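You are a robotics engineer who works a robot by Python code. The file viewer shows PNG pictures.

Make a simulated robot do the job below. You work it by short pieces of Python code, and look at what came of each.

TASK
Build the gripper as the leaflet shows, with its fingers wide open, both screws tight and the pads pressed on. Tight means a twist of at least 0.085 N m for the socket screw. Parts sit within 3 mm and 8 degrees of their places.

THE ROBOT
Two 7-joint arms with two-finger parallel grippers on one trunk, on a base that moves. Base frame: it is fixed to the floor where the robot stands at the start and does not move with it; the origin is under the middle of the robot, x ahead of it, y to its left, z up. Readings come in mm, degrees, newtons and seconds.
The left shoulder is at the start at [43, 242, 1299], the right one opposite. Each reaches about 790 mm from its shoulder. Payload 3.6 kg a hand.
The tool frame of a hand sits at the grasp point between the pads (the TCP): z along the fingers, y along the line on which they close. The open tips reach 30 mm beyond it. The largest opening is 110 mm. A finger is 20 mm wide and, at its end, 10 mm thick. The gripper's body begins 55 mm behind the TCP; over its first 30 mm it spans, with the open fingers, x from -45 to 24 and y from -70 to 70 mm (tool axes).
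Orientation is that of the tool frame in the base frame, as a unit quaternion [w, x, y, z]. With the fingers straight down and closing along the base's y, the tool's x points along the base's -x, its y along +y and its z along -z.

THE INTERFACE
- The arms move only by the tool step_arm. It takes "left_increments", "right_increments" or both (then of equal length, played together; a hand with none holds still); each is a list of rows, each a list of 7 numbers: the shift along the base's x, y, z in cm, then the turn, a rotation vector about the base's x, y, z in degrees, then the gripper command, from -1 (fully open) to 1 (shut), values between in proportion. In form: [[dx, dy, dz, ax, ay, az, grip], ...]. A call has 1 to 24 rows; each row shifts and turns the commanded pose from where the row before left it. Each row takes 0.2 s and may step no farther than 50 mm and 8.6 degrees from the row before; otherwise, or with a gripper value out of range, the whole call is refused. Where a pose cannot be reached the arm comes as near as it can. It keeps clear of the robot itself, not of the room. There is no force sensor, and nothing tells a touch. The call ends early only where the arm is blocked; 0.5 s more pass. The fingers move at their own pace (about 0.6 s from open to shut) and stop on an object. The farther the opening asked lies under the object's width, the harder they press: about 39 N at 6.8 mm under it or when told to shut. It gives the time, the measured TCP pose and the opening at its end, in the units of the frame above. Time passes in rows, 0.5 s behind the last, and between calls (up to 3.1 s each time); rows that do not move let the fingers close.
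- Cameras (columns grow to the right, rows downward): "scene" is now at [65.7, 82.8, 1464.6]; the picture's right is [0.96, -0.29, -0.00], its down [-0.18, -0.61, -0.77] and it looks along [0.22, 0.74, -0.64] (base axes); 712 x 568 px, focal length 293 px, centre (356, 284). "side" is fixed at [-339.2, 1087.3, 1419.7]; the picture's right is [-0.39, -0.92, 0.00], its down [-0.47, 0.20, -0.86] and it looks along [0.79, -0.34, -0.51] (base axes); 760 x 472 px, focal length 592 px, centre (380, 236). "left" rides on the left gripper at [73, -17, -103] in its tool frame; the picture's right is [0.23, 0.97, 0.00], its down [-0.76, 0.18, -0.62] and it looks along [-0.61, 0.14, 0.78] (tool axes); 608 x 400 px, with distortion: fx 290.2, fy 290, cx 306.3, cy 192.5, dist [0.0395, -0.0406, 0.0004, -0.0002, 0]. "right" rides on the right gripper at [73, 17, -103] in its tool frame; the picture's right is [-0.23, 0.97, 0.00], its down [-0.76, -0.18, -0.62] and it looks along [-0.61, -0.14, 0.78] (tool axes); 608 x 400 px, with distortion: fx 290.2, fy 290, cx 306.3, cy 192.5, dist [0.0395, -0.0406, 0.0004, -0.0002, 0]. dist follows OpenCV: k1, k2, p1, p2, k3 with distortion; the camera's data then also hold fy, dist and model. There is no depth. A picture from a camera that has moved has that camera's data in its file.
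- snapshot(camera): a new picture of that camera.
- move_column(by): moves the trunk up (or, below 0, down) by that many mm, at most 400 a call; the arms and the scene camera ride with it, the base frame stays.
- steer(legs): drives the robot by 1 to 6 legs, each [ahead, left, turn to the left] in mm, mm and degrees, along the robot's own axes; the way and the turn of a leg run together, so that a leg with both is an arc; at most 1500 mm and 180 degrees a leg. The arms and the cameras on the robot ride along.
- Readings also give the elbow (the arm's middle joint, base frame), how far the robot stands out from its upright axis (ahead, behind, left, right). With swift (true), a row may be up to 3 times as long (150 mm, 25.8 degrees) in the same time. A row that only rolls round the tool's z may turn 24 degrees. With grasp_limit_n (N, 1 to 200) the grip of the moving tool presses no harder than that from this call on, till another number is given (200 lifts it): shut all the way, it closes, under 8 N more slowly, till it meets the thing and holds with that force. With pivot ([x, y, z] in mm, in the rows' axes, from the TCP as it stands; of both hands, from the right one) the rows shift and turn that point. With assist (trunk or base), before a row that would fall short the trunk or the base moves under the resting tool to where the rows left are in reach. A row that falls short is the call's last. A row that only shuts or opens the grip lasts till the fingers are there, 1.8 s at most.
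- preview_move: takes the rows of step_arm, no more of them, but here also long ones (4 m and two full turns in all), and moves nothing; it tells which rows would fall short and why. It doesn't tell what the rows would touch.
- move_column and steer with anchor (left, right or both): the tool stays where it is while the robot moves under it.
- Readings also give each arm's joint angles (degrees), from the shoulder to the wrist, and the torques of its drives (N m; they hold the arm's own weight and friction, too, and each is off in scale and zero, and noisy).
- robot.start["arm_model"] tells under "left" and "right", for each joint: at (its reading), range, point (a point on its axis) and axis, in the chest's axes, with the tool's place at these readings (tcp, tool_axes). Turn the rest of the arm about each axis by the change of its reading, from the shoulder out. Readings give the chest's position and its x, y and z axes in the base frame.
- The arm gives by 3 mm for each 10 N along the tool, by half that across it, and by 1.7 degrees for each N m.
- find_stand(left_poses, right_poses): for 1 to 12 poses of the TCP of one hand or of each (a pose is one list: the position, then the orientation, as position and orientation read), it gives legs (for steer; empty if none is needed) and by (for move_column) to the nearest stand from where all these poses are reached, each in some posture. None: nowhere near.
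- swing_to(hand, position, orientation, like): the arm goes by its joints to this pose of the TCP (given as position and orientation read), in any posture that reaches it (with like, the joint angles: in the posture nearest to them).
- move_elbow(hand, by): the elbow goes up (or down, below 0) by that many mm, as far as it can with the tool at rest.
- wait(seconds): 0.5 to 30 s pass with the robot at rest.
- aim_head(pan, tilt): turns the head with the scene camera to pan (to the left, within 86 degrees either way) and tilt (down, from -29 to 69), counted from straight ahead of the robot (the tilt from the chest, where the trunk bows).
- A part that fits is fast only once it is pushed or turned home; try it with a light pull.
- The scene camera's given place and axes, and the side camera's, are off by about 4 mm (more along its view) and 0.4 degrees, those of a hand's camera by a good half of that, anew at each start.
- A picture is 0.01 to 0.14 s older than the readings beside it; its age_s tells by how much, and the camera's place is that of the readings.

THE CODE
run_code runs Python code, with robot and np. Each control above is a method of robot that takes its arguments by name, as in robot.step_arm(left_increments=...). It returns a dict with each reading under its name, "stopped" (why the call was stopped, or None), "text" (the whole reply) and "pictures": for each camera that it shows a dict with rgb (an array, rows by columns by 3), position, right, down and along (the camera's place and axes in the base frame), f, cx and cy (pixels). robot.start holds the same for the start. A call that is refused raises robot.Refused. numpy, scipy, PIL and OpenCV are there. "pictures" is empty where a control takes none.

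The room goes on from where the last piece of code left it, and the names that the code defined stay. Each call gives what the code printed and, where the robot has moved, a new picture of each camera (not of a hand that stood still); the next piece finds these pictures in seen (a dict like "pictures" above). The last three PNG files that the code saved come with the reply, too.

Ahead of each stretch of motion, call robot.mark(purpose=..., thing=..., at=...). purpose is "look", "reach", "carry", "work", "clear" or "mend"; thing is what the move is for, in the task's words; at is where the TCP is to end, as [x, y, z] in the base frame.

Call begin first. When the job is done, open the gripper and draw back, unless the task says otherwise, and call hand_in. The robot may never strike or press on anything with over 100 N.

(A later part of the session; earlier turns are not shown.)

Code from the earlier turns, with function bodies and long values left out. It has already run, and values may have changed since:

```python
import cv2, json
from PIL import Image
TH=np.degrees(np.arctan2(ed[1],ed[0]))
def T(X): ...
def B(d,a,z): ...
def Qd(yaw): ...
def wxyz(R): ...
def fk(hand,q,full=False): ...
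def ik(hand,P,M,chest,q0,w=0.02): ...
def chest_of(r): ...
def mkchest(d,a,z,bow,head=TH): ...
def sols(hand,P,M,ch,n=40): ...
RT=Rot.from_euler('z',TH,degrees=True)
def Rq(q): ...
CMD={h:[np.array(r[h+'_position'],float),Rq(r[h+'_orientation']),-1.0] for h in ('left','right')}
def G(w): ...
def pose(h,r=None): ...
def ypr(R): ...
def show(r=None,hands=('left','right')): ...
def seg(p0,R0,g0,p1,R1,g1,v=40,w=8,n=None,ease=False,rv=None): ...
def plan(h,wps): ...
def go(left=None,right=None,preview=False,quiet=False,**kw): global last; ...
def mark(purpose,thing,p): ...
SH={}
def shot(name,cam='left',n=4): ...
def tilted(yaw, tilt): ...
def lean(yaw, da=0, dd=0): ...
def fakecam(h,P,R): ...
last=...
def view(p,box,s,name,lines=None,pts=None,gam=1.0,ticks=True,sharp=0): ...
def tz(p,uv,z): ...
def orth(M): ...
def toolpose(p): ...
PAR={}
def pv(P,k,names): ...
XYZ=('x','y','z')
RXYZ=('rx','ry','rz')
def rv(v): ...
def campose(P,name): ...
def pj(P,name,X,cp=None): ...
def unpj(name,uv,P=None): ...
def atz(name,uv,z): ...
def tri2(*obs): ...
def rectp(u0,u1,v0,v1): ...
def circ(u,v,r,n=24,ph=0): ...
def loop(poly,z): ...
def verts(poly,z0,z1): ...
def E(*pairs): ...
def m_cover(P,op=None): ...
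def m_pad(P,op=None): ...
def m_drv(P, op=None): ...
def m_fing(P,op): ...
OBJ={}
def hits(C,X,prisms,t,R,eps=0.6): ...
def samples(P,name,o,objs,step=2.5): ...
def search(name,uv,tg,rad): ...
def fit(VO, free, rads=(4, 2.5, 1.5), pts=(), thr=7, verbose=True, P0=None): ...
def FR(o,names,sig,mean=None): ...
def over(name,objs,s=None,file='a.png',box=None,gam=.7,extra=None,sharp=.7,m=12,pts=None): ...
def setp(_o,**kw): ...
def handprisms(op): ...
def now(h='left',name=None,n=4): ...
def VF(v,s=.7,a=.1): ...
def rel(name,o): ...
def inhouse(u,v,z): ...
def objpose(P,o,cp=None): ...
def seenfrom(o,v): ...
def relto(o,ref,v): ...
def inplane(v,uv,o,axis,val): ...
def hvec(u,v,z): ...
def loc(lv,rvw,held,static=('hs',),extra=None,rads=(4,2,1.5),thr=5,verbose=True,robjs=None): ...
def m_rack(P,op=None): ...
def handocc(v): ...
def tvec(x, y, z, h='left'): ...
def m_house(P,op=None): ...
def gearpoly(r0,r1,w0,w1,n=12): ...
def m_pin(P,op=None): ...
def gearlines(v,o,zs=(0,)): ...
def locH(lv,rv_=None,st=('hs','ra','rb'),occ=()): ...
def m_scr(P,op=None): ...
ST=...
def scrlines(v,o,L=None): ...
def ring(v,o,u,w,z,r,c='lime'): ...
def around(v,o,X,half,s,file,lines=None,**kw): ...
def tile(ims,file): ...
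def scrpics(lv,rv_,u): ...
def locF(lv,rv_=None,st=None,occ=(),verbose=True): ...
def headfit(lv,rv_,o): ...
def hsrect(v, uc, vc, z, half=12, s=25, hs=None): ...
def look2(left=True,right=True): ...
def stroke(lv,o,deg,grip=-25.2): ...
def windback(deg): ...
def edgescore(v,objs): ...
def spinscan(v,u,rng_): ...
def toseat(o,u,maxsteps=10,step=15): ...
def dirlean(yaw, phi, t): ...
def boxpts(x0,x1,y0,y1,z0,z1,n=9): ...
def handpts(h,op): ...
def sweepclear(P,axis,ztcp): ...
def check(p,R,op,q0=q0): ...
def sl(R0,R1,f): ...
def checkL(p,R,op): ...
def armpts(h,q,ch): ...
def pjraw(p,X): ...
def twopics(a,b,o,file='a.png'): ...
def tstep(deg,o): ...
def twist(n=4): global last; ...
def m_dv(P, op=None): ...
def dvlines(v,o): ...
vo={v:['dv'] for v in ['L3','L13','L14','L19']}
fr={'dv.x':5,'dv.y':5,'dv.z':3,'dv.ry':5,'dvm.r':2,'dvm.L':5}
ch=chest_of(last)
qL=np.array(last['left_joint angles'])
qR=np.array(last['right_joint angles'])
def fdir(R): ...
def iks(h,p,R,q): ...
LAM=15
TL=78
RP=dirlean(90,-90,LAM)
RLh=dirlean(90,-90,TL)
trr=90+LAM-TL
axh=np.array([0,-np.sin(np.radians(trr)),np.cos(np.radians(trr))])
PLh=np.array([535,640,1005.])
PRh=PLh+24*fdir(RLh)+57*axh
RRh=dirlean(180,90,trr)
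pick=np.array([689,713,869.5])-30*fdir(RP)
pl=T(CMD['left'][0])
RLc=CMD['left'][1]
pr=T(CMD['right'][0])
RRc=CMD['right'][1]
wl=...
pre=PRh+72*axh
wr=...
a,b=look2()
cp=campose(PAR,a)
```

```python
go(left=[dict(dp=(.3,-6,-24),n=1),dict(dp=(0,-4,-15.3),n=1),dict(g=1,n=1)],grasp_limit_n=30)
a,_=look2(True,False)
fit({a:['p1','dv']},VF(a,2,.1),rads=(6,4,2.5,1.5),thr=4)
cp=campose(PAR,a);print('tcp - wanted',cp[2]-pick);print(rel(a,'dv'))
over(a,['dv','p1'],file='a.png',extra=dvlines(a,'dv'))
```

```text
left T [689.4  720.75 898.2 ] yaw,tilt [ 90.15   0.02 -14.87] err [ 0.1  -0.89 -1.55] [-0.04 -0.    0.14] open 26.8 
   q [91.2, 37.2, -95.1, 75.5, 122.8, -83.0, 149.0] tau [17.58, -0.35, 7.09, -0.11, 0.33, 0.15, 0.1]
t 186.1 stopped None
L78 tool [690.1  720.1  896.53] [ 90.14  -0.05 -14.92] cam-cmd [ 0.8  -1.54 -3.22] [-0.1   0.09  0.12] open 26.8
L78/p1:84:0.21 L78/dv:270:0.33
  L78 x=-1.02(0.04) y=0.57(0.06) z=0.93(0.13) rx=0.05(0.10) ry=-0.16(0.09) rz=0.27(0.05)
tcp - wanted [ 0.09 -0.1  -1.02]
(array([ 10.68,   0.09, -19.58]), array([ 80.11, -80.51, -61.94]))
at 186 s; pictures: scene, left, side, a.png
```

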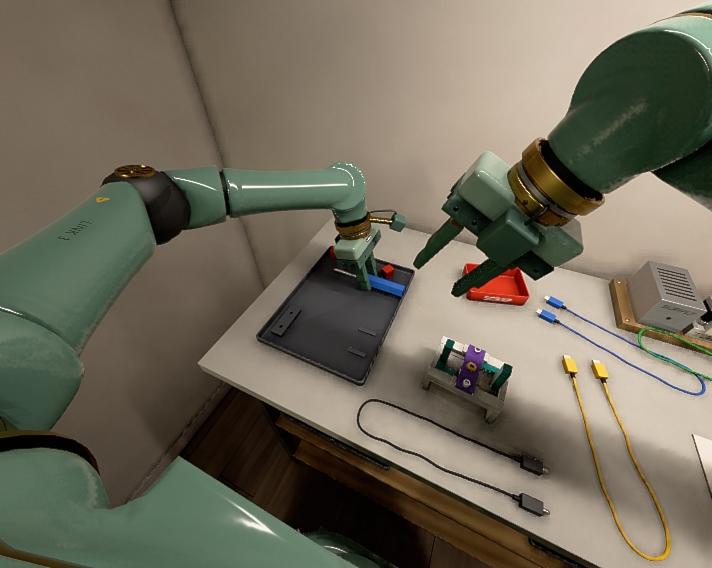

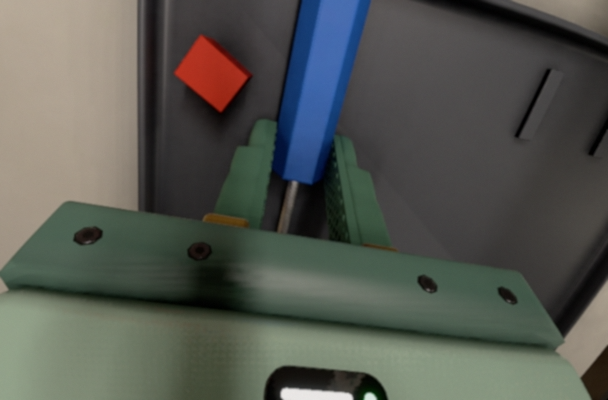

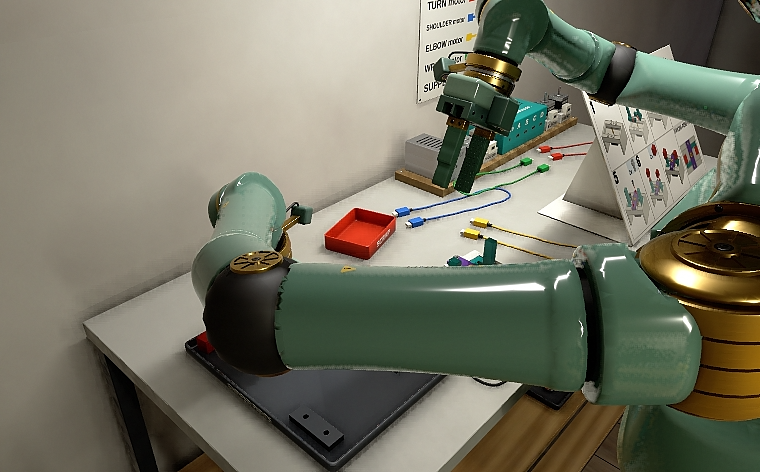

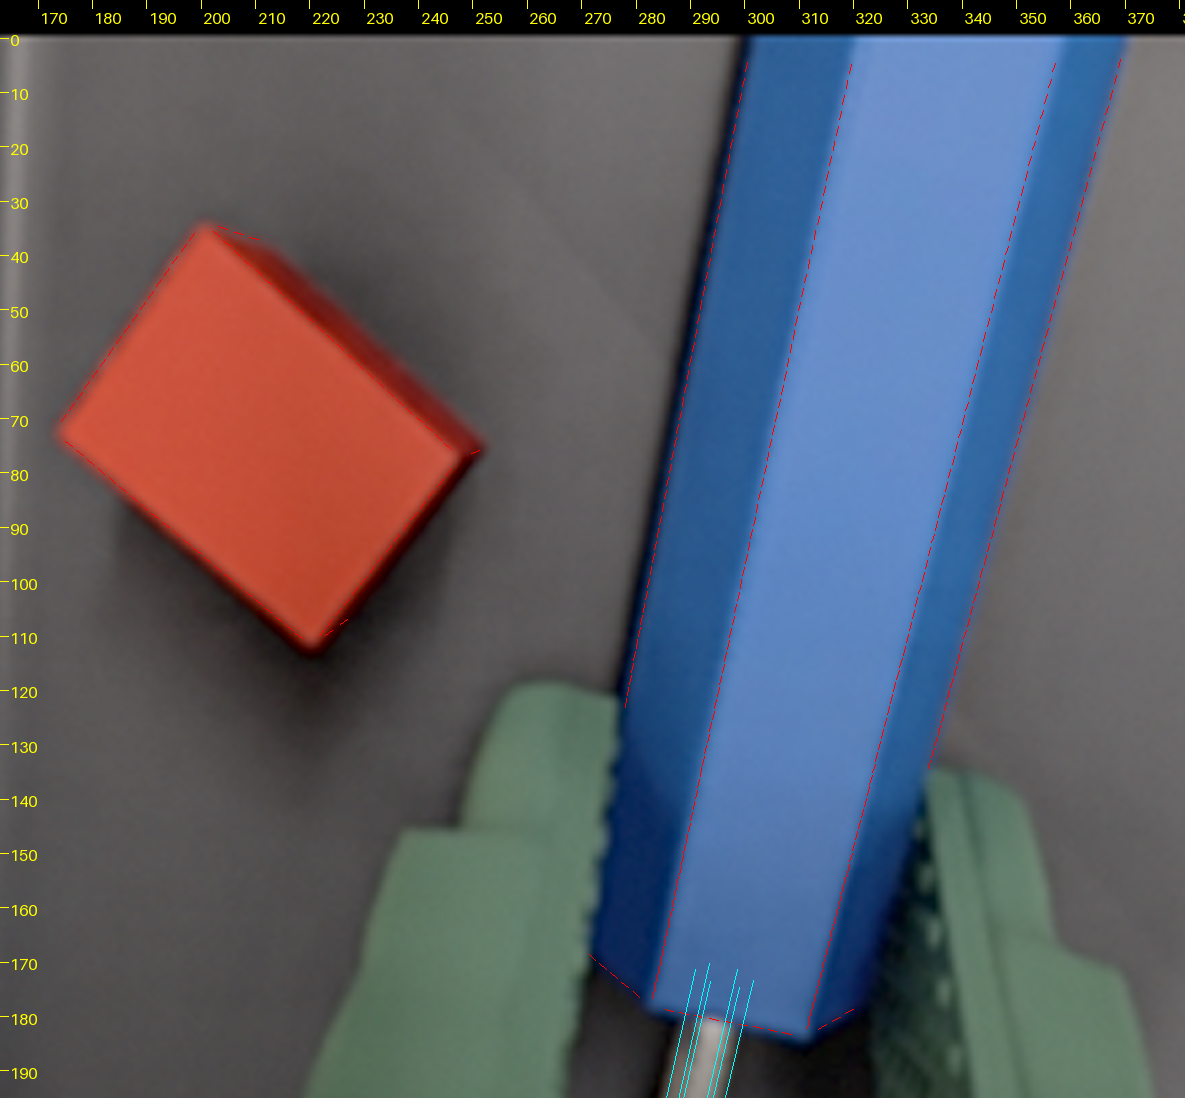

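```python
def hold(o,src,v,model):
    e,r=rel(v,src);OBJ[o]=(model,SH[v]['cam'],rv(r));setp(o,x=e[0],y=e[1],z=e[2],rx=0,ry=0,rz=0)
hold('dvh','dv',a,m_dv);PICKCMD=T(CMD['left'][0]).copy()
mark('carry','hex driver',tuple(PLh))
wl=[dict(dp=(0,3,30),n=1),dict(p=(650,703,978),R=sl(RP,RLh,.37),n=3),dict(p=tuple(PLh),R=RLh,n=5)]
go(left=wl,preview=True)
go(left=wl)
a,b=look2()
fit({a:['dvh']},{**FR('dvh','x y z',1.),**FR('dvh','rx ry rz',2.)},rads=(4,2.5,1.5),thr=4)
o=seenfrom('dvh',a)
fit({b:[o,handocc(a)]},VF(b,3,.15),rads=(8,5,2.5,1.5),thr=4)
print('driver in right hand',rel(b,o))
over(b,[o,handocc(a)],file='a.png',extra=dvlines(b,o),m=40)
```

```text
9 rows; every row is in reach
left T [ 536.73  641.67 1004.6 ] yaw,tilt [ 89.7    0.02 -56.04] err [ 1.73  1.67 -0.4 ] [ 0.04 -0.05  0.01] open 26.8 
   q [56.3, 61.5, -63.1, 113.1, 156.9, -50.6, 111.6] tau [10.77, 4.21, 6.75, 1.57, 0.76, 0.25, 0.03]
t 188.4 stopped None
L79 tool [ 537.47  640.91 1003.93] [ 89.9    0.12 -56.03] cam-cmd [ 2.47  0.91 -1.07] [ 0.07 -0.05  0.11] open 26.8
R79 tool [ 535.28  556.13 1116.64] [179.97   0.1   25.9 ] cam-cmd [ 0.28 -1.83  1.69] [-0.12 -0.1  -0.03] open 45.6
L79/dvh:175:0.15
  dvh x=10.68(0.31) y=-0.16(0.13) z=-19.60(0.56) rx=0.51(0.66) ry=-0.01(0.14) rz=0.16(0.44)
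R79/dvh_L79:101:0.34
  R79 x=-0.74(0.41) y=-1.77(0.46) z=-1.86(0.58) rx=0.12(0.12) ry=-0.02(0.14) rz=-0.00(0.14)
driver in right hand (array([  -2.86,   -5.1 , -143.33]), array([  -0.57,   -1.  , -179.81]))
at 188 s; pictures: scene, left, side, a.png
```

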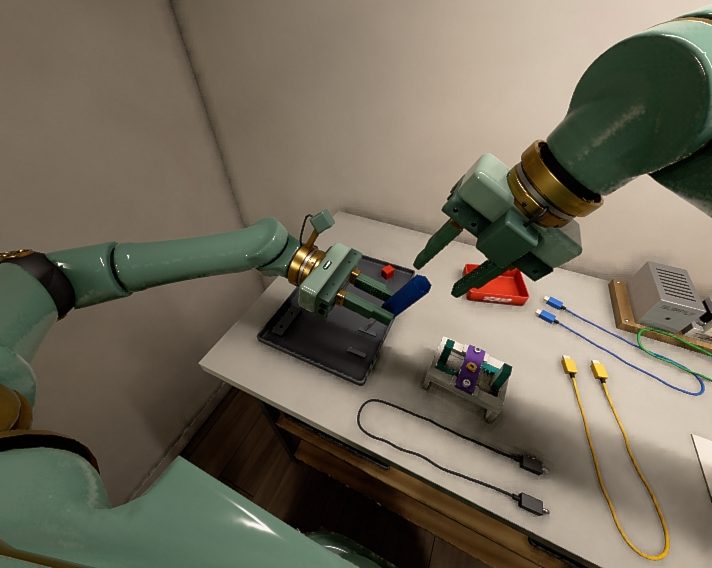

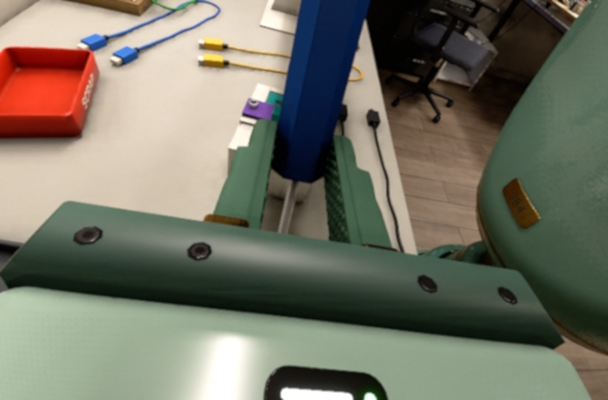

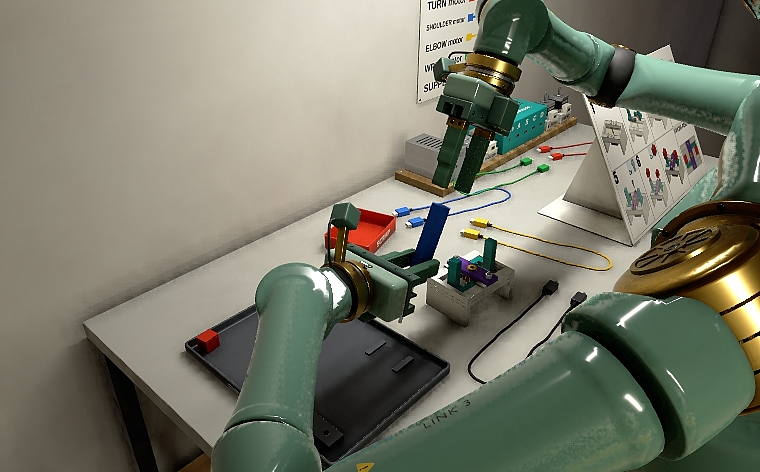

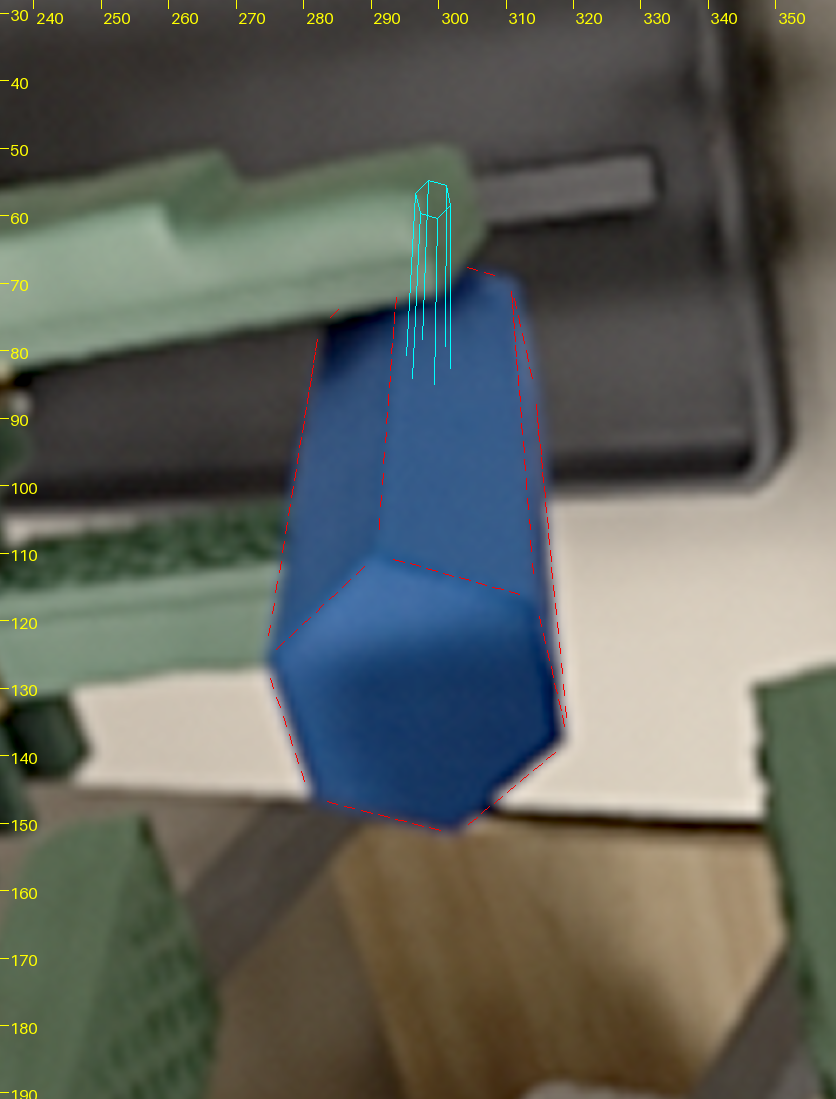

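```python
mark('reach','hex driver',tuple(PRh))
go(right=[dict(dp=tvec(-2.2,-4.2,-25,'right'),g=G(42),n=1),dict(dp=tvec(0,0,-47.5,'right'),g=G(36),n=2)])
a,b=look2()
o=seenfrom('dvh',a)
fit({b:[o,handocc(a)],a:['dvh',handocc(b)]},{**VF(b,3,.15),**FR('dvh','x y z',.3),**FR('dvh','rx ry rz',.4)},rads=(8,5,2.5,1.5),thr=4)
e,r=rel(b,o);print('driver in right hand',e,r,'axis',np.degrees(rv(r)[:2,2]),'at 65:',e+65*rv(r)[:,2])
over(b,[o,handocc(a)],file='a.png',extra=dvlines(b,o),m=40)
```

```text
right T [ 535.19  594.53 1052.6 ] yaw,tilt [179.97  -0.21  25.93] err [-2.01 -0.09  0.34] [-0.19  0.19 -0.03] open 35.5 
   q [88.0, 12.0, -69.8, 102.9, -126.3, 99.4, 58.0] tau [19.51, 0.27, 6.55, 1.52, -0.16, -0.32, -0.13]
t 189.5 stopped None
L80 tool [ 534.87  639.8  1004.05] [ 89.93  -0.01 -56.  ] cam-cmd [-0.13 -0.2  -0.95] [ 0.2  -0.01 -0.01] open 26.8
R80 tool [ 535.77  594.48 1054.66] [179.95  -0.25  26.07] cam-cmd [-1.43 -0.13  2.4 ] [ 0.07  0.31 -0.05] open 35.5
R80/dvh_L80:88:0.33 L80/dvh:87:0.21
  R80 x=-12.36(0.30) y=7.91(0.38) z=-11.95(0.38) rx=0.07(0.14) ry=0.00(0.14) rz=0.02(0.15)
  dvh x=10.57(0.19) y=-0.20(0.12) z=-19.59(0.24) rx=0.04(0.22) ry=-0.05(0.13) rz=0.06(0.34)
driver in right hand [-11.94   5.96 -56.57] [  -1.24   -0.24 -179.84] axis [0.79 0.15] at 65: [-11.04   6.13   8.42]
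at 189 s; pictures: scene, right, side, a.png
```

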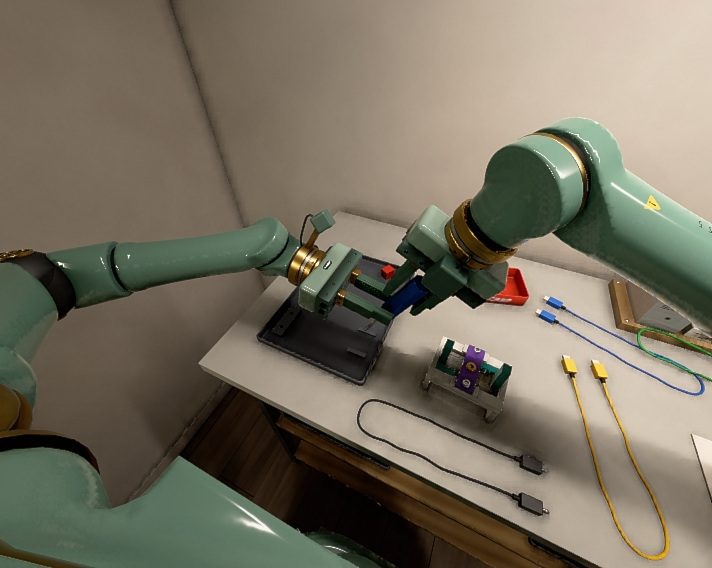

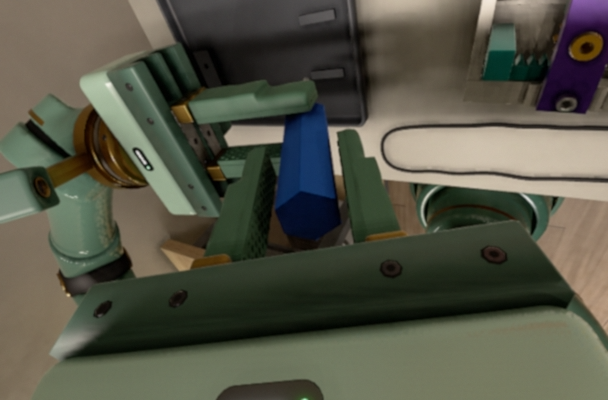

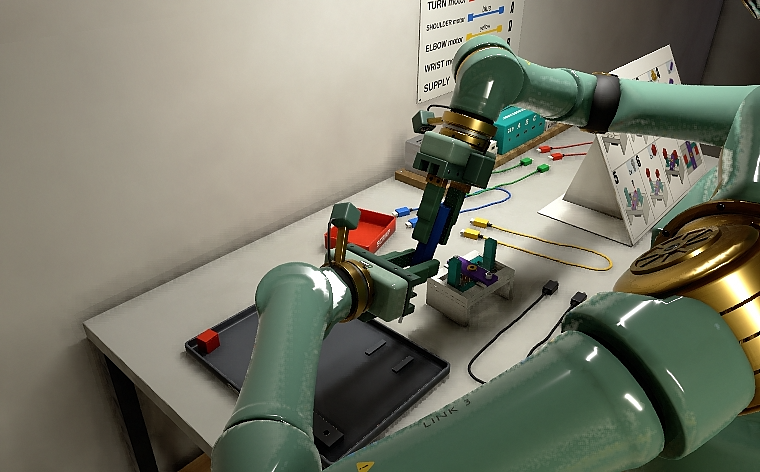

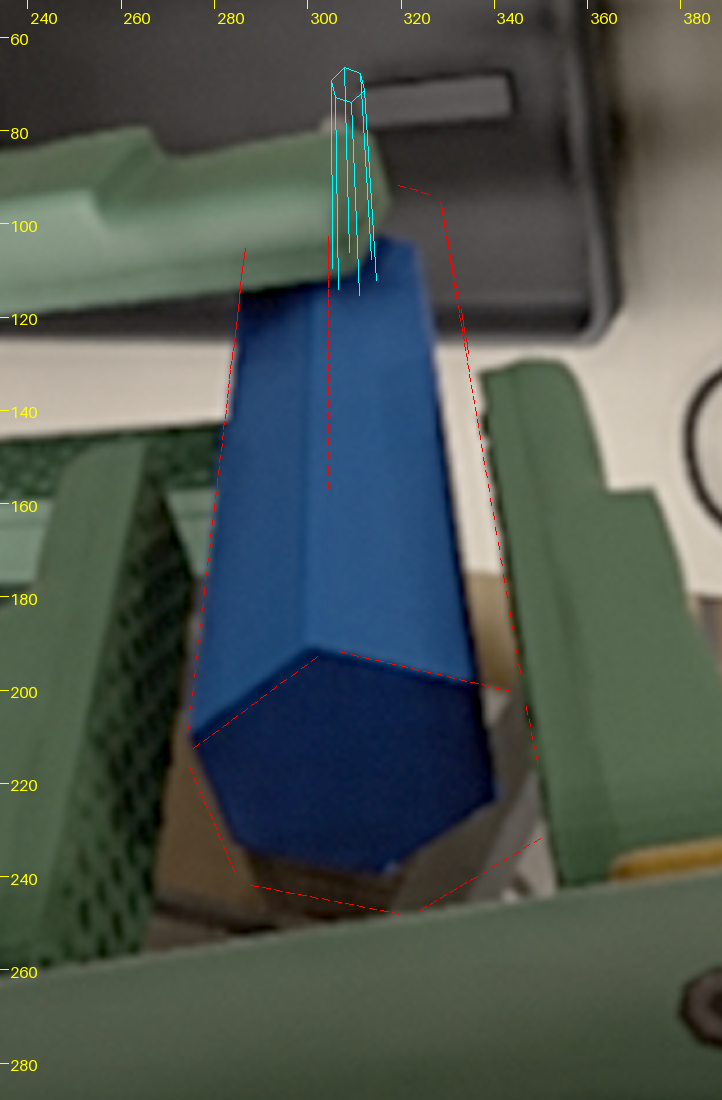

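```python
OBJ['dr']=(m_dv,'right',None);setp('dr',x=0,y=0,z=-71,rx=0,ry=0,rz=0)
r_=PAR['dvm.r'];cs={180:(300,191),120:(335.5,199),60:(340,223),0:(316,240),-60:(284.5,233),-120:(275,210)}
pts=[(b,'dr',[r_*np.cos(np.radians(k)),r_*np.sin(np.radians(k)),90],np.array(v,float),1.) for k,v in cs.items()]
fr={**FR('dr','x y z',5.),**FR('dr','rx ry rz',1.5)}
fit({},fr,rads=(2,),pts=pts)
SH[b]['mask']=[(230,75,320,116)]
fit({b:['dr']},fr,rads=(3,2,1.5),thr=4)
e,r=rel(b,'dr');print(e,r,'at 65:',e+65*rv(r)[:,2])
over(b,['dr'],file='a.png',extra=dvlines(b,'dr'),m=40)
```

```text
dr x=0.05(2.19) y=1.02(1.67) z=-72.01(1.18) rx=-0.49(1.04) ry=0.40(1.03) rz=0.10(0.74)
R80/dr:170:0.18
  dr x=-2.61(0.42) y=1.90(0.09) z=-68.29(0.58) rx=-0.43(0.09) ry=0.11(0.44) rz=-3.01(0.28)
[ -2.61   1.9  -68.29] [-0.43  0.1  -3.01] at 65: [-2.49  2.38 -3.29]
at 189 s; pictures: a.png
```

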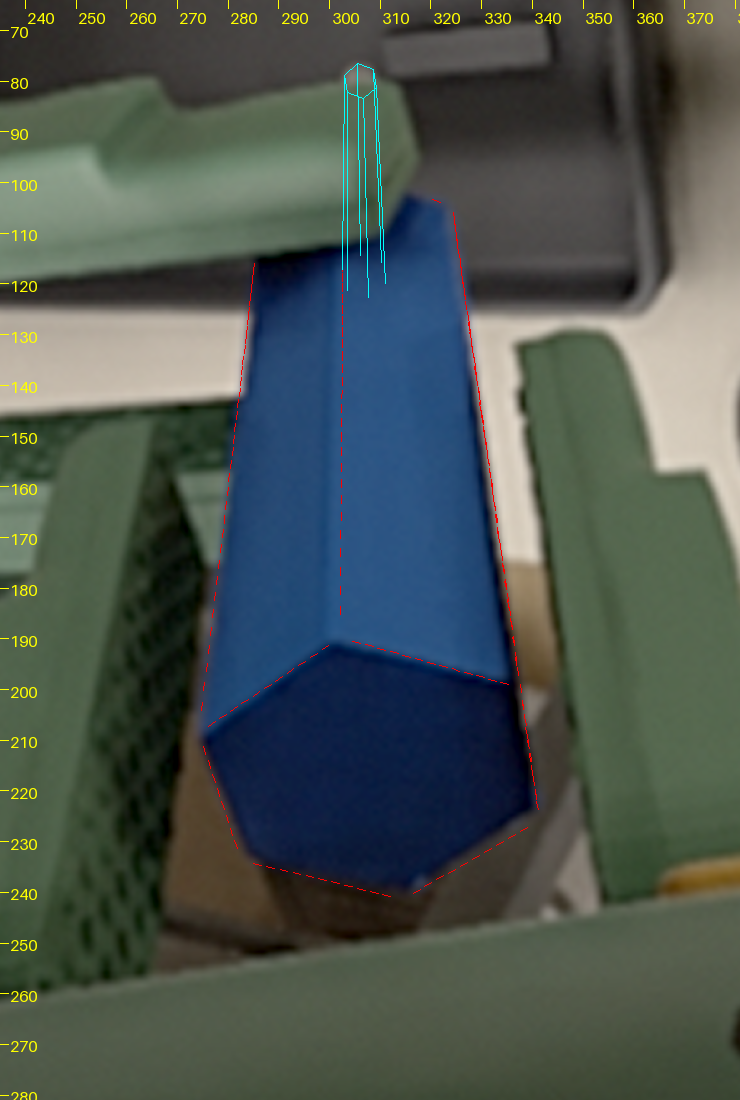

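```python
go(right=[dict(dp=tvec(-.8,1.5,0,'right'),n=1),dict(g=1,n=1)],grasp_limit_n=200)
a,b=look2()
setp('dr',x=-.3,y=0,z=-71,rx=0,ry=0,rz=0)
tile([view(SH[a],(200,0,420,240),3.3,None,gam=.7),over(b,['dr'],file=None,s=3.3,box=(200,50,420,290),extra=dvlines(b,'dr'))],'a.png')
```

```text
right T [ 536.59  593.24 1051.5 ] yaw,tilt [179.97  -0.21  25.93] err [-1.41 -0.04 -0.08] [-0.19  0.19 -0.03] open 23.7 
   q [87.9, 12.3, -69.8, 103.0, -126.3, 99.3, 57.9] tau [20.05, -0.46, 6.65, 1.27, -0.1, -0.19, -0.18]
t 190.1 stopped None
L81 tool [ 535.03  639.99 1003.71] [ 90.05  -0.02 -56.01] cam-cmd [ 0.03 -0.01 -1.29] [ 0.17  0.01 -0.02] open 26.8
R81 tool [ 537.73  592.28 1052.8 ] [179.89  -0.29  26.11] cam-cmd [-0.27 -1.    1.22] [ 0.11  0.38 -0.11] open 23.7
at 190 s; pictures: scene, right, side, a.png
```

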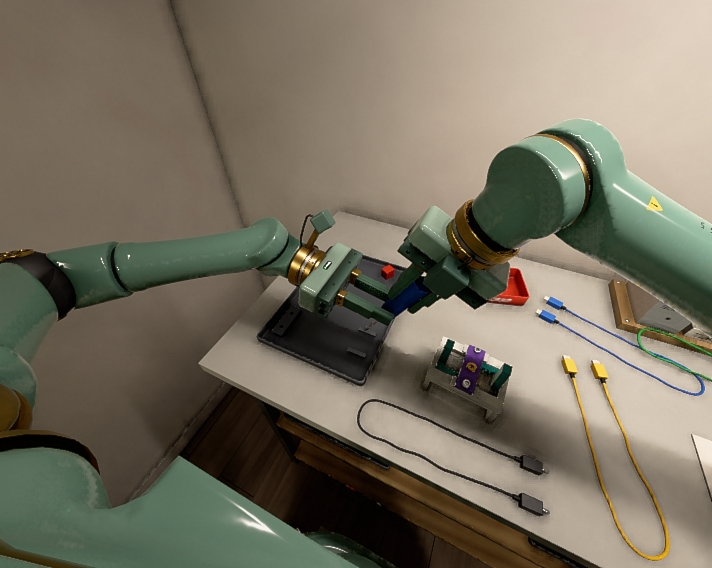

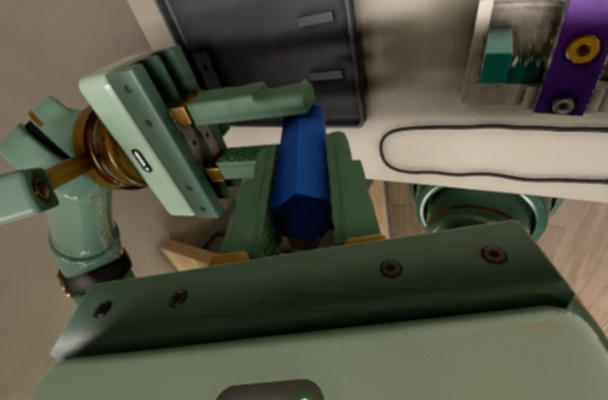

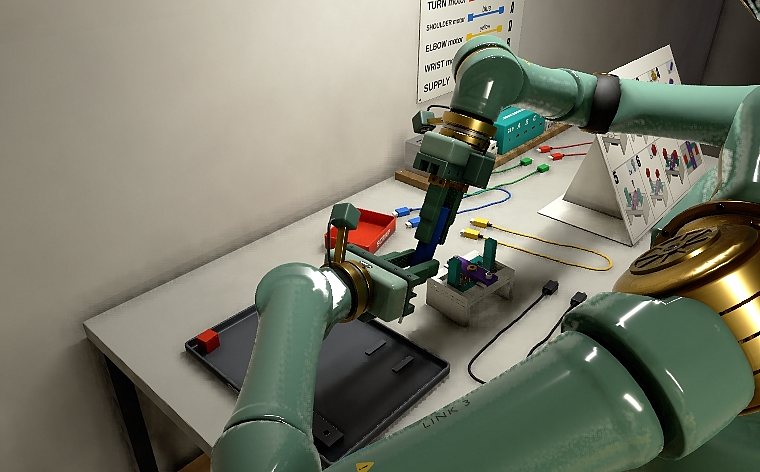

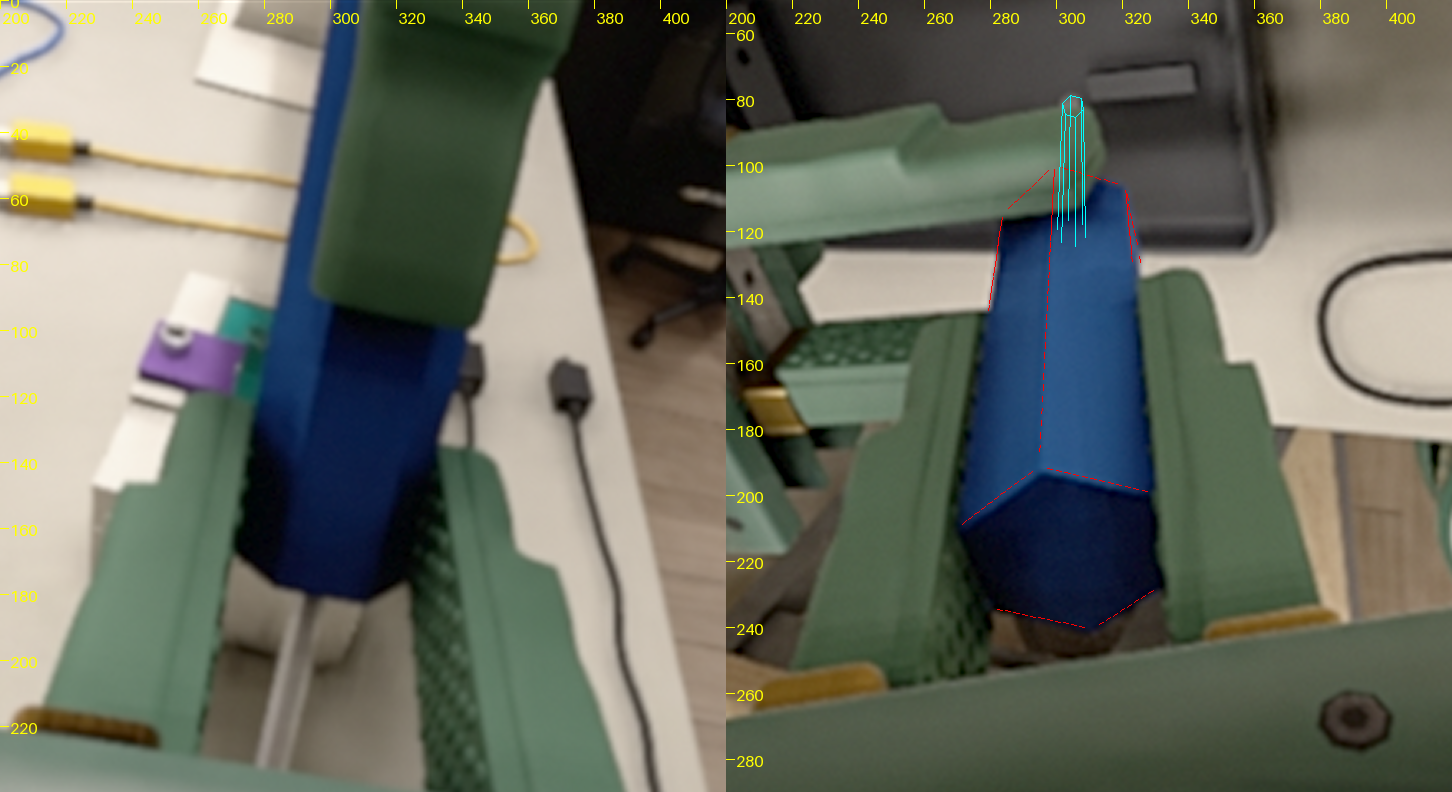

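```python
def rect(v,o,X=(0,0,0),half=7,s=22,gam=.7,sharp=1.,lines=None):
    # top view in housing axes: image right = -v, image up = +u
    cp=campose(PAR,v);t,R=objpose(PAR,o,cp);n=int(2*half*s);g=(np.arange(n)+.5)/s-half
    U,V=np.meshgrid(-g,-g,indexing='ij');P3=np.c_[U.ravel(),V.ravel(),np.zeros(U.size)]+X
    uv=pj(PAR,v,P3@R.T+t,cp).astype('f4').reshape(n,n,2);src=SH[v]['rgb'].astype('f4');src=src+sharp*(src-cv2.GaussianBlur(src,(0,0),1.2))
    im=cv2.remap(src,uv[...,0],uv[...,1],cv2.INTER_CUBIC);return Image.fromarray((255*(np.clip(im,0,255)/255)**gam).astype(np.uint8))
keep={k:PAR[k] for k in('hs.x','hs.y','hs.rz')}
for v in ['R71','R72','R73','R74','R75','R76','R77','R79','R80','R81']:
    for k in XYZ+RXYZ if isinstance(XYZ,(list,tuple)) else []: PAR[v+'.'+k]=0.
    fit({v:['hs','cg','ra','rb']},VF(v,1.5,.12),thr=4,rads=(5,2.5,1.5),verbose=False);print(v,pv(PAR,v,XYZ).round(1))
tile([rect(v,'sa') for v in['R68','R70','R72','R74','R76']],'a.png')
tile([rect(v,'sb') for v in['R74','R76','R79','R80','R81']],'b.png')
```

```text
R71 [-0.3 -1.  -1.5]
R72 [-0.9 -1.5 -1.8]
R73 [-0.8  0.5 -0.5]
R74 [ 0.8 -1.4 -1.7]
R75 [ 0.3 -0.1 -1.2]
R76 [-0.2 -0.8  0.3]
R77 [ 0.1 -1.6 -1.3]
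R79 [-0.9 -1.1 -1.2]
R80 [ 0.4 -0.7 -3.2]
R81 [-0.1 -0.1 -0.7]
at 190 s; pictures: a.png, b.png
```

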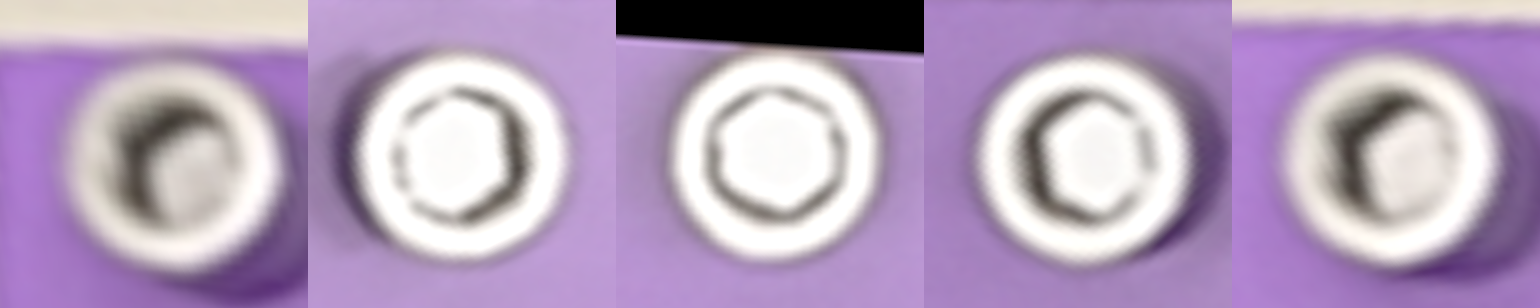

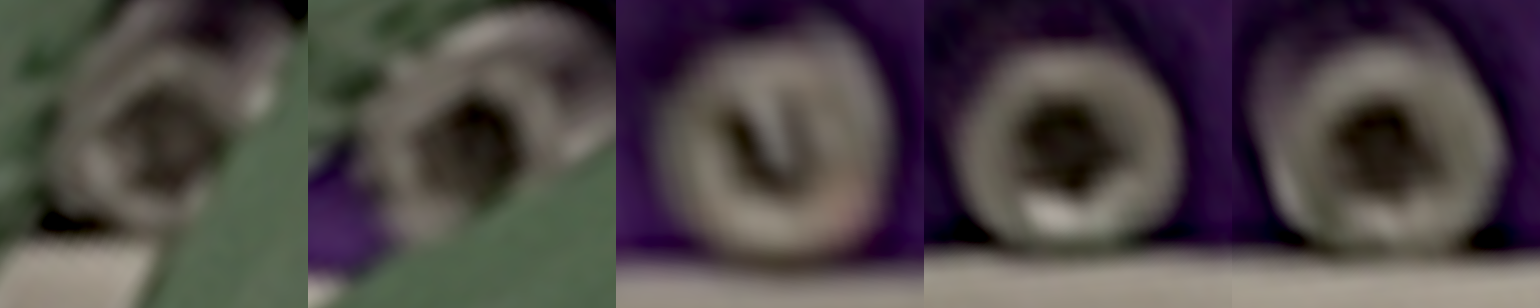

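```python
HAND={'L':[x for x in CMD['left'][:2]],'R':[x for x in CMD['right'][:2]]}
hy=PAR['hs.rz'];RH=dirlean(90+hy,-90+hy,73);RLc=CMD['left'][1];RRc=CMD['right'][1];RV=Qd(TH+181)
tg=inhouse(-32.1,0,13.85+146+10)
wl=[dict(g=G(52),n=2),dict(dp=(0,6,0),g=G(66),n=1),dict(p=(542,640,985),R=sl(RLc,RH,.3),g=G(90),n=2),dict(p=tuple(inhouse(0,104,12)),R=RH,g=G(98),n=3),dict(p=tuple(inhouse(0,87,3.5)),g=G(93),n=1),dict(p=tuple(inhouse(0,71,-1.5)),n=1)]
wr=[dict(n=2),dict(p=(532,570,1078),R=sl(RRc,RV,.25),n=1),dict(p=(tg[0]+2,tg[1]+20,tg[2]+18),R=sl(RRc,RV,.9),n=3),dict(p=tuple(tg),R=RV,n=2)]
go(left=wl,right=wr,preview=True)
mark('carry','hex driver',tuple(tg))
go(left=wl,right=wr)
a,b=look2()
def locD(a,b,verbose=False):
    vo={a:list(ST)+[handocc(b),'~'+seenfrom('dr',b)],b:list(ST)+[handocc(a),'~dr']}
    fit(vo,{'hs.x':3,'hs.y':3,'hs.rz':3,**VF(a,.9,.08),**VF(b,.9,.08)},thr=4,rads=(5,2.5,1.5),verbose=verbose)
locD(a,b,True)
cp=campose(PAR,a);t,R=objpose(PAR,'hs');print('left tcp in housing',R.T@(cp[2]-t))
def tipat(b):
    e,r=relto('dr','hs',b);return e-PAR['dvm.s']*rv(r)[:,2],np.degrees(rv(r)[:2,2]),r
print(tipat(b))
def tippics(a,b,s_):
    o=seenfrom('dr',b)
    tile([around(a,s_,(0,0,5),24,15,None,scrlines(a,s_,1)[:2]+dvlines(a,o),gam=.7,sharp=.7),around(b,s_,(0,0,5),18,20,None,scrlines(b,s_,1)[:2]+dvlines(b,'dr'),gam=.6,sharp=.7)],'a.png')
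    tile([around(a,s_,(0,0,5),24,15,None,None,gam=.7,sharp=.7),around(b,s_,(0,0,5),18,20,None,None,gam=.6,sharp=.7)],'b.png')
tippics(a,b,'sb')
```

```text
10 rows; every row is in reach
left T [552.86 551.77 908.5 ] yaw,tilt [ 85.33  -4.7  -54.59] err [ 1.47 -2.25 -1.53] [-0.03  0.07 -0.22] open 93.1 
   q [53.7, 41.1, -68.0, 98.5, 140.3, -51.1, 114.2] tau [11.9, 1.61, 6.3, 2.77, 0.56, 0.33, 0.04]
right T [ 515.58  483.79 1082.7 ] yaw,tilt [-179.12   -0.11    0.02] err [ 1.98 -2.08  1.32] [-0.03  0.11 -0.12] open 23.7 
   q [107.3, 19.3, -81.5, 108.6, -120.3, 121.2, 48.7] tau [19.41, 1.52, 6.78, -0.49, -0.2, 0.1, -0.25]
t 192.8 stopped None
L82 tool [552.02 551.7  908.59] [ 85.14  -4.64 -54.6 ] cam-cmd [ 0.63 -2.32 -1.44] [-0.    0.   -0.18] open 93.1
R82 tool [ 516.14  482.8  1082.41] [-179.09   -0.06    0.11] cam-cmd [ 2.54 -3.07  1.03] [ 0.11  0.06 -0.09] open 23.7
L82/hs:285:0.26 L82/ra:54:0.38 L82/rb:130:1.00 L82/cg:114:0.77 R82/hs:126:0.18 R82/ra:41:0.39 R82/rb:47:0.65 R82/cg:110:0.67
  hs x=544.77(0.63) y=483.03(0.63) rz=-4.77(0.07)
  L82 x=0.62(0.63) y=-0.31(0.63) z=-0.51(0.08) rx=0.01(0.03) ry=0.02(0.05) rz=-0.01(0.07)
  R82 x=-0.55(0.63) y=0.33(0.63) z=-1.08(0.23) rx=0.07(0.07) ry=0.03(0.07) rz=0.02(0.07)
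left tcp in housing [ 2.15 68.77 -3.45]
(array([-29.05,  -1.85,  23.8 ]), array([ 0.1 , -0.17]), array([  -0.14,    0.27, -174.3 ]))
at 193 s; pictures: scene, right, left, side, a.png, b.png
```

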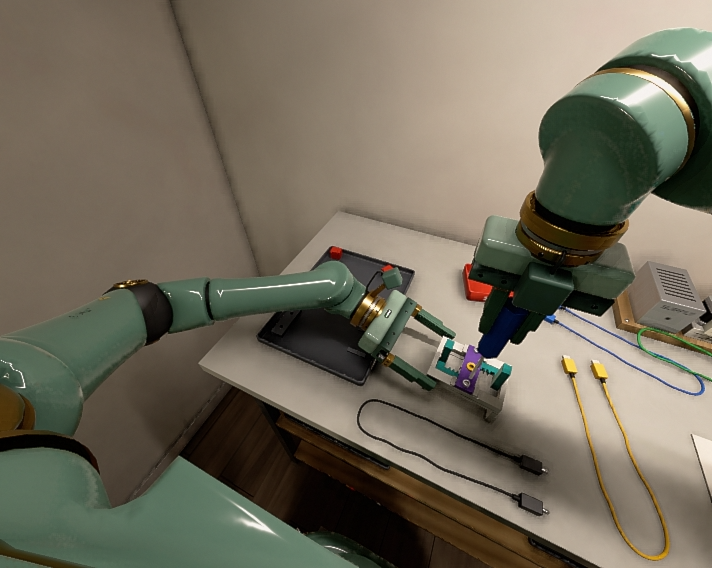

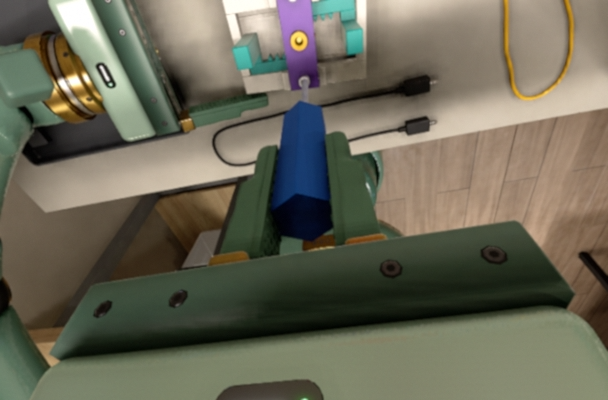

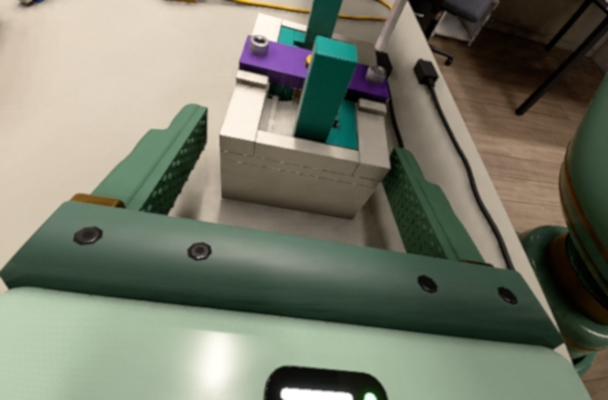

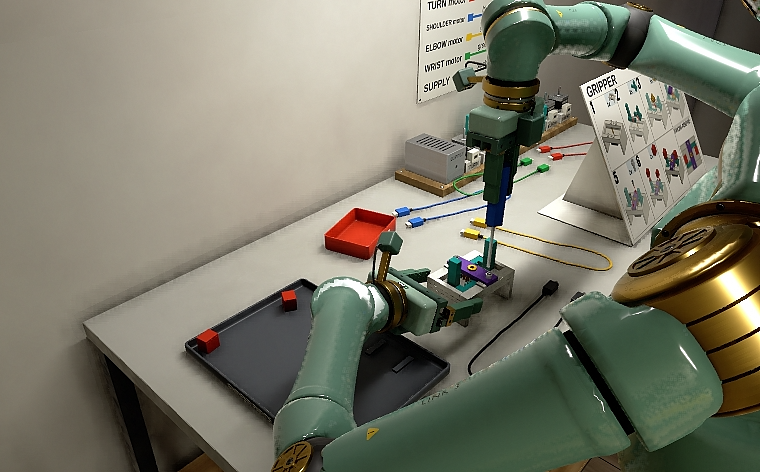

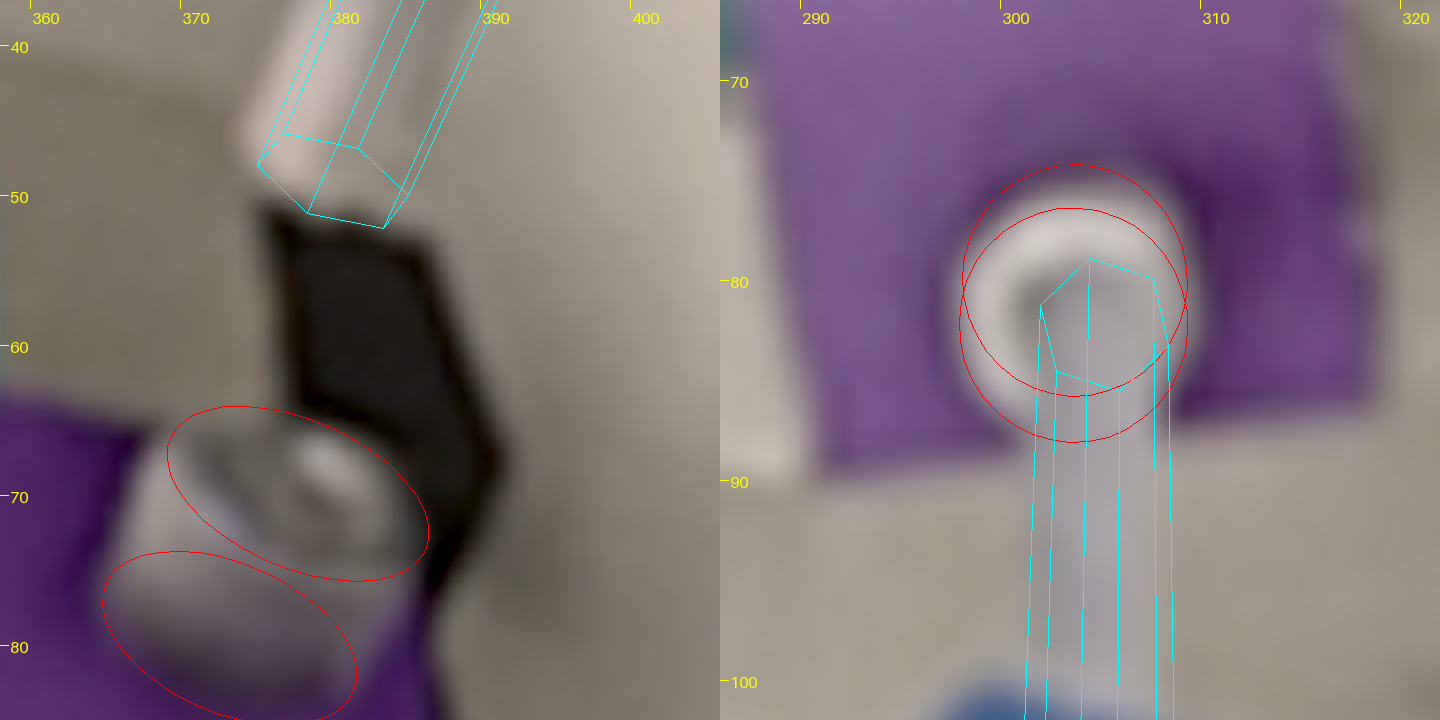

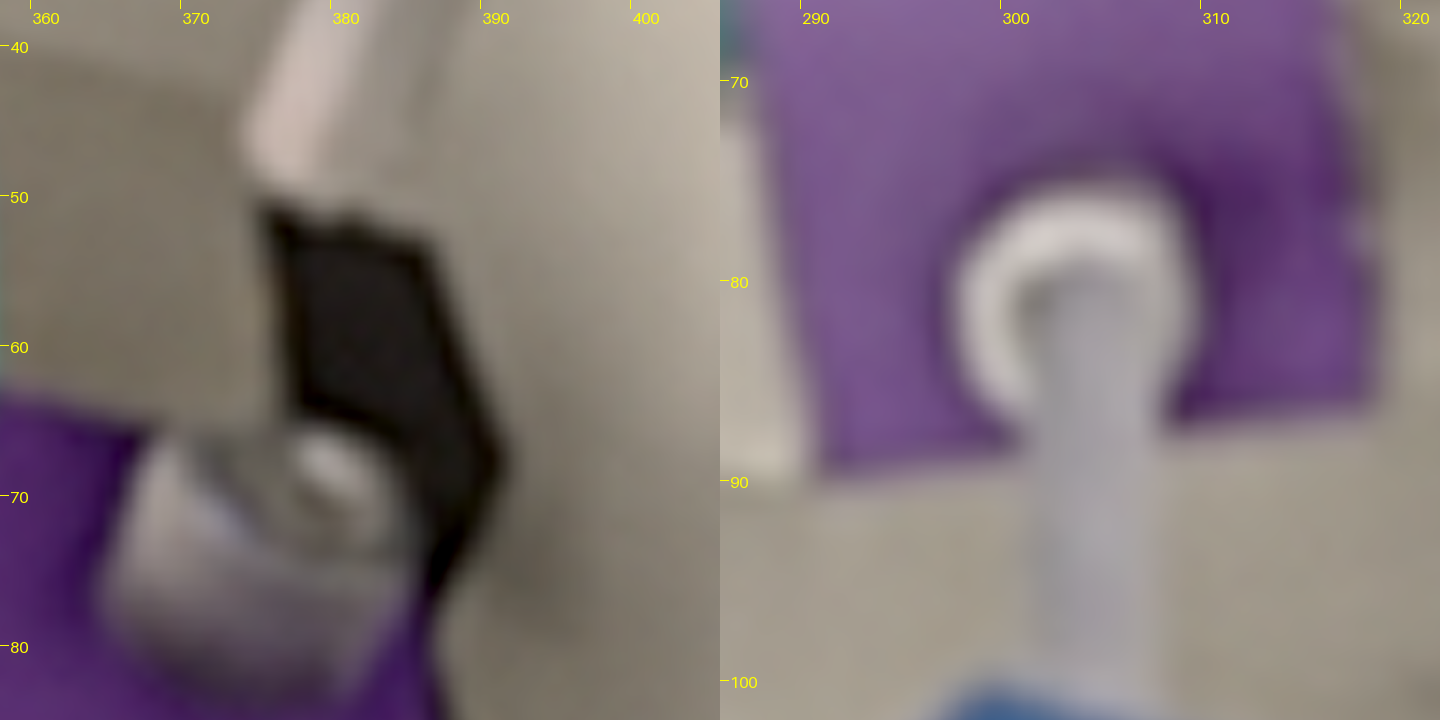

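```python
mark('work','second socket screw',tuple(inhouse(-32,0,13.85+143)))
go(left=[dict(dp=hvec(-1.8,0,.6),g=G(88),n=1),dict(g=1,n=4)],right=[dict(dp=hvec(-2.4,1.4,-6.5),n=2)])
a,b=look2()
locD(a,b,True)
print(tipat(b))
tippics(a,b,'sb')
```

```text
left T [550.58 551.81 909.6 ] yaw,tilt [ 85.45  -4.48 -54.61] err [ 0.98 -2.35 -1.03] [-0.02  0.03  0.  ] open 79.9 
   q [53.7, 41.5, -68.1, 99.1, 140.2, -50.9, 114.5] tau [11.43, 2.99, 6.34, 2.14, 0.39, 0.22, 0.05]
right T [ 511.42  485.99 1077.5 ] yaw,tilt [-179.12    0.      0.  ] err [ 0.09 -1.47  2.62] [-0.   -0.   -0.12] open 23.7 
   q [106.5, 18.9, -81.6, 109.3, -120.8, 120.8, 49.9] tau [19.89, 1.58, 6.53, -0.75, -0.18, 0.15, -0.21]
t 194.4 stopped None
L83 tool [549.52 552.56 909.24] [ 85.74  -4.61 -54.56] cam-cmd [-0.08 -1.6  -1.39] [ 0.15  0.15 -0.1 ] open 79.9
R83 tool [ 511.89  487.3  1076.54] [-179.07   -0.08    0.11] cam-cmd [ 0.56 -0.17  1.66] [ 0.11  0.08 -0.07] open 23.7
L83/hs:265:0.26 L83/ra:54:0.32 L83/rb:146:1.13 L83/cg:114:0.66 R83/hs:121:0.22 R83/ra:42:0.50 R83/rb:44:0.74 R83/cg:112:0.77
  hs x=544.25(0.63) y=484.02(0.63) rz=-4.75(0.07)
  L83 x=0.56(0.63) y=0.33(0.63) z=0.32(0.08) rx=-0.10(0.03) ry=-0.02(0.05) rz=-0.02(0.07)
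  R83 x=-0.51(0.63) y=-0.42(0.63) z=-0.36(0.24) rx=0.05(0.07) ry=0.04(0.07) rz=0.03(0.07)
(array([-33.05,   0.55,  18.64]), array([ 0.14, -0.15]), array([  -0.2 ,    0.24, -174.3 ]))
at 194 s; pictures: scene, right, left, side, a.png, b.png
```

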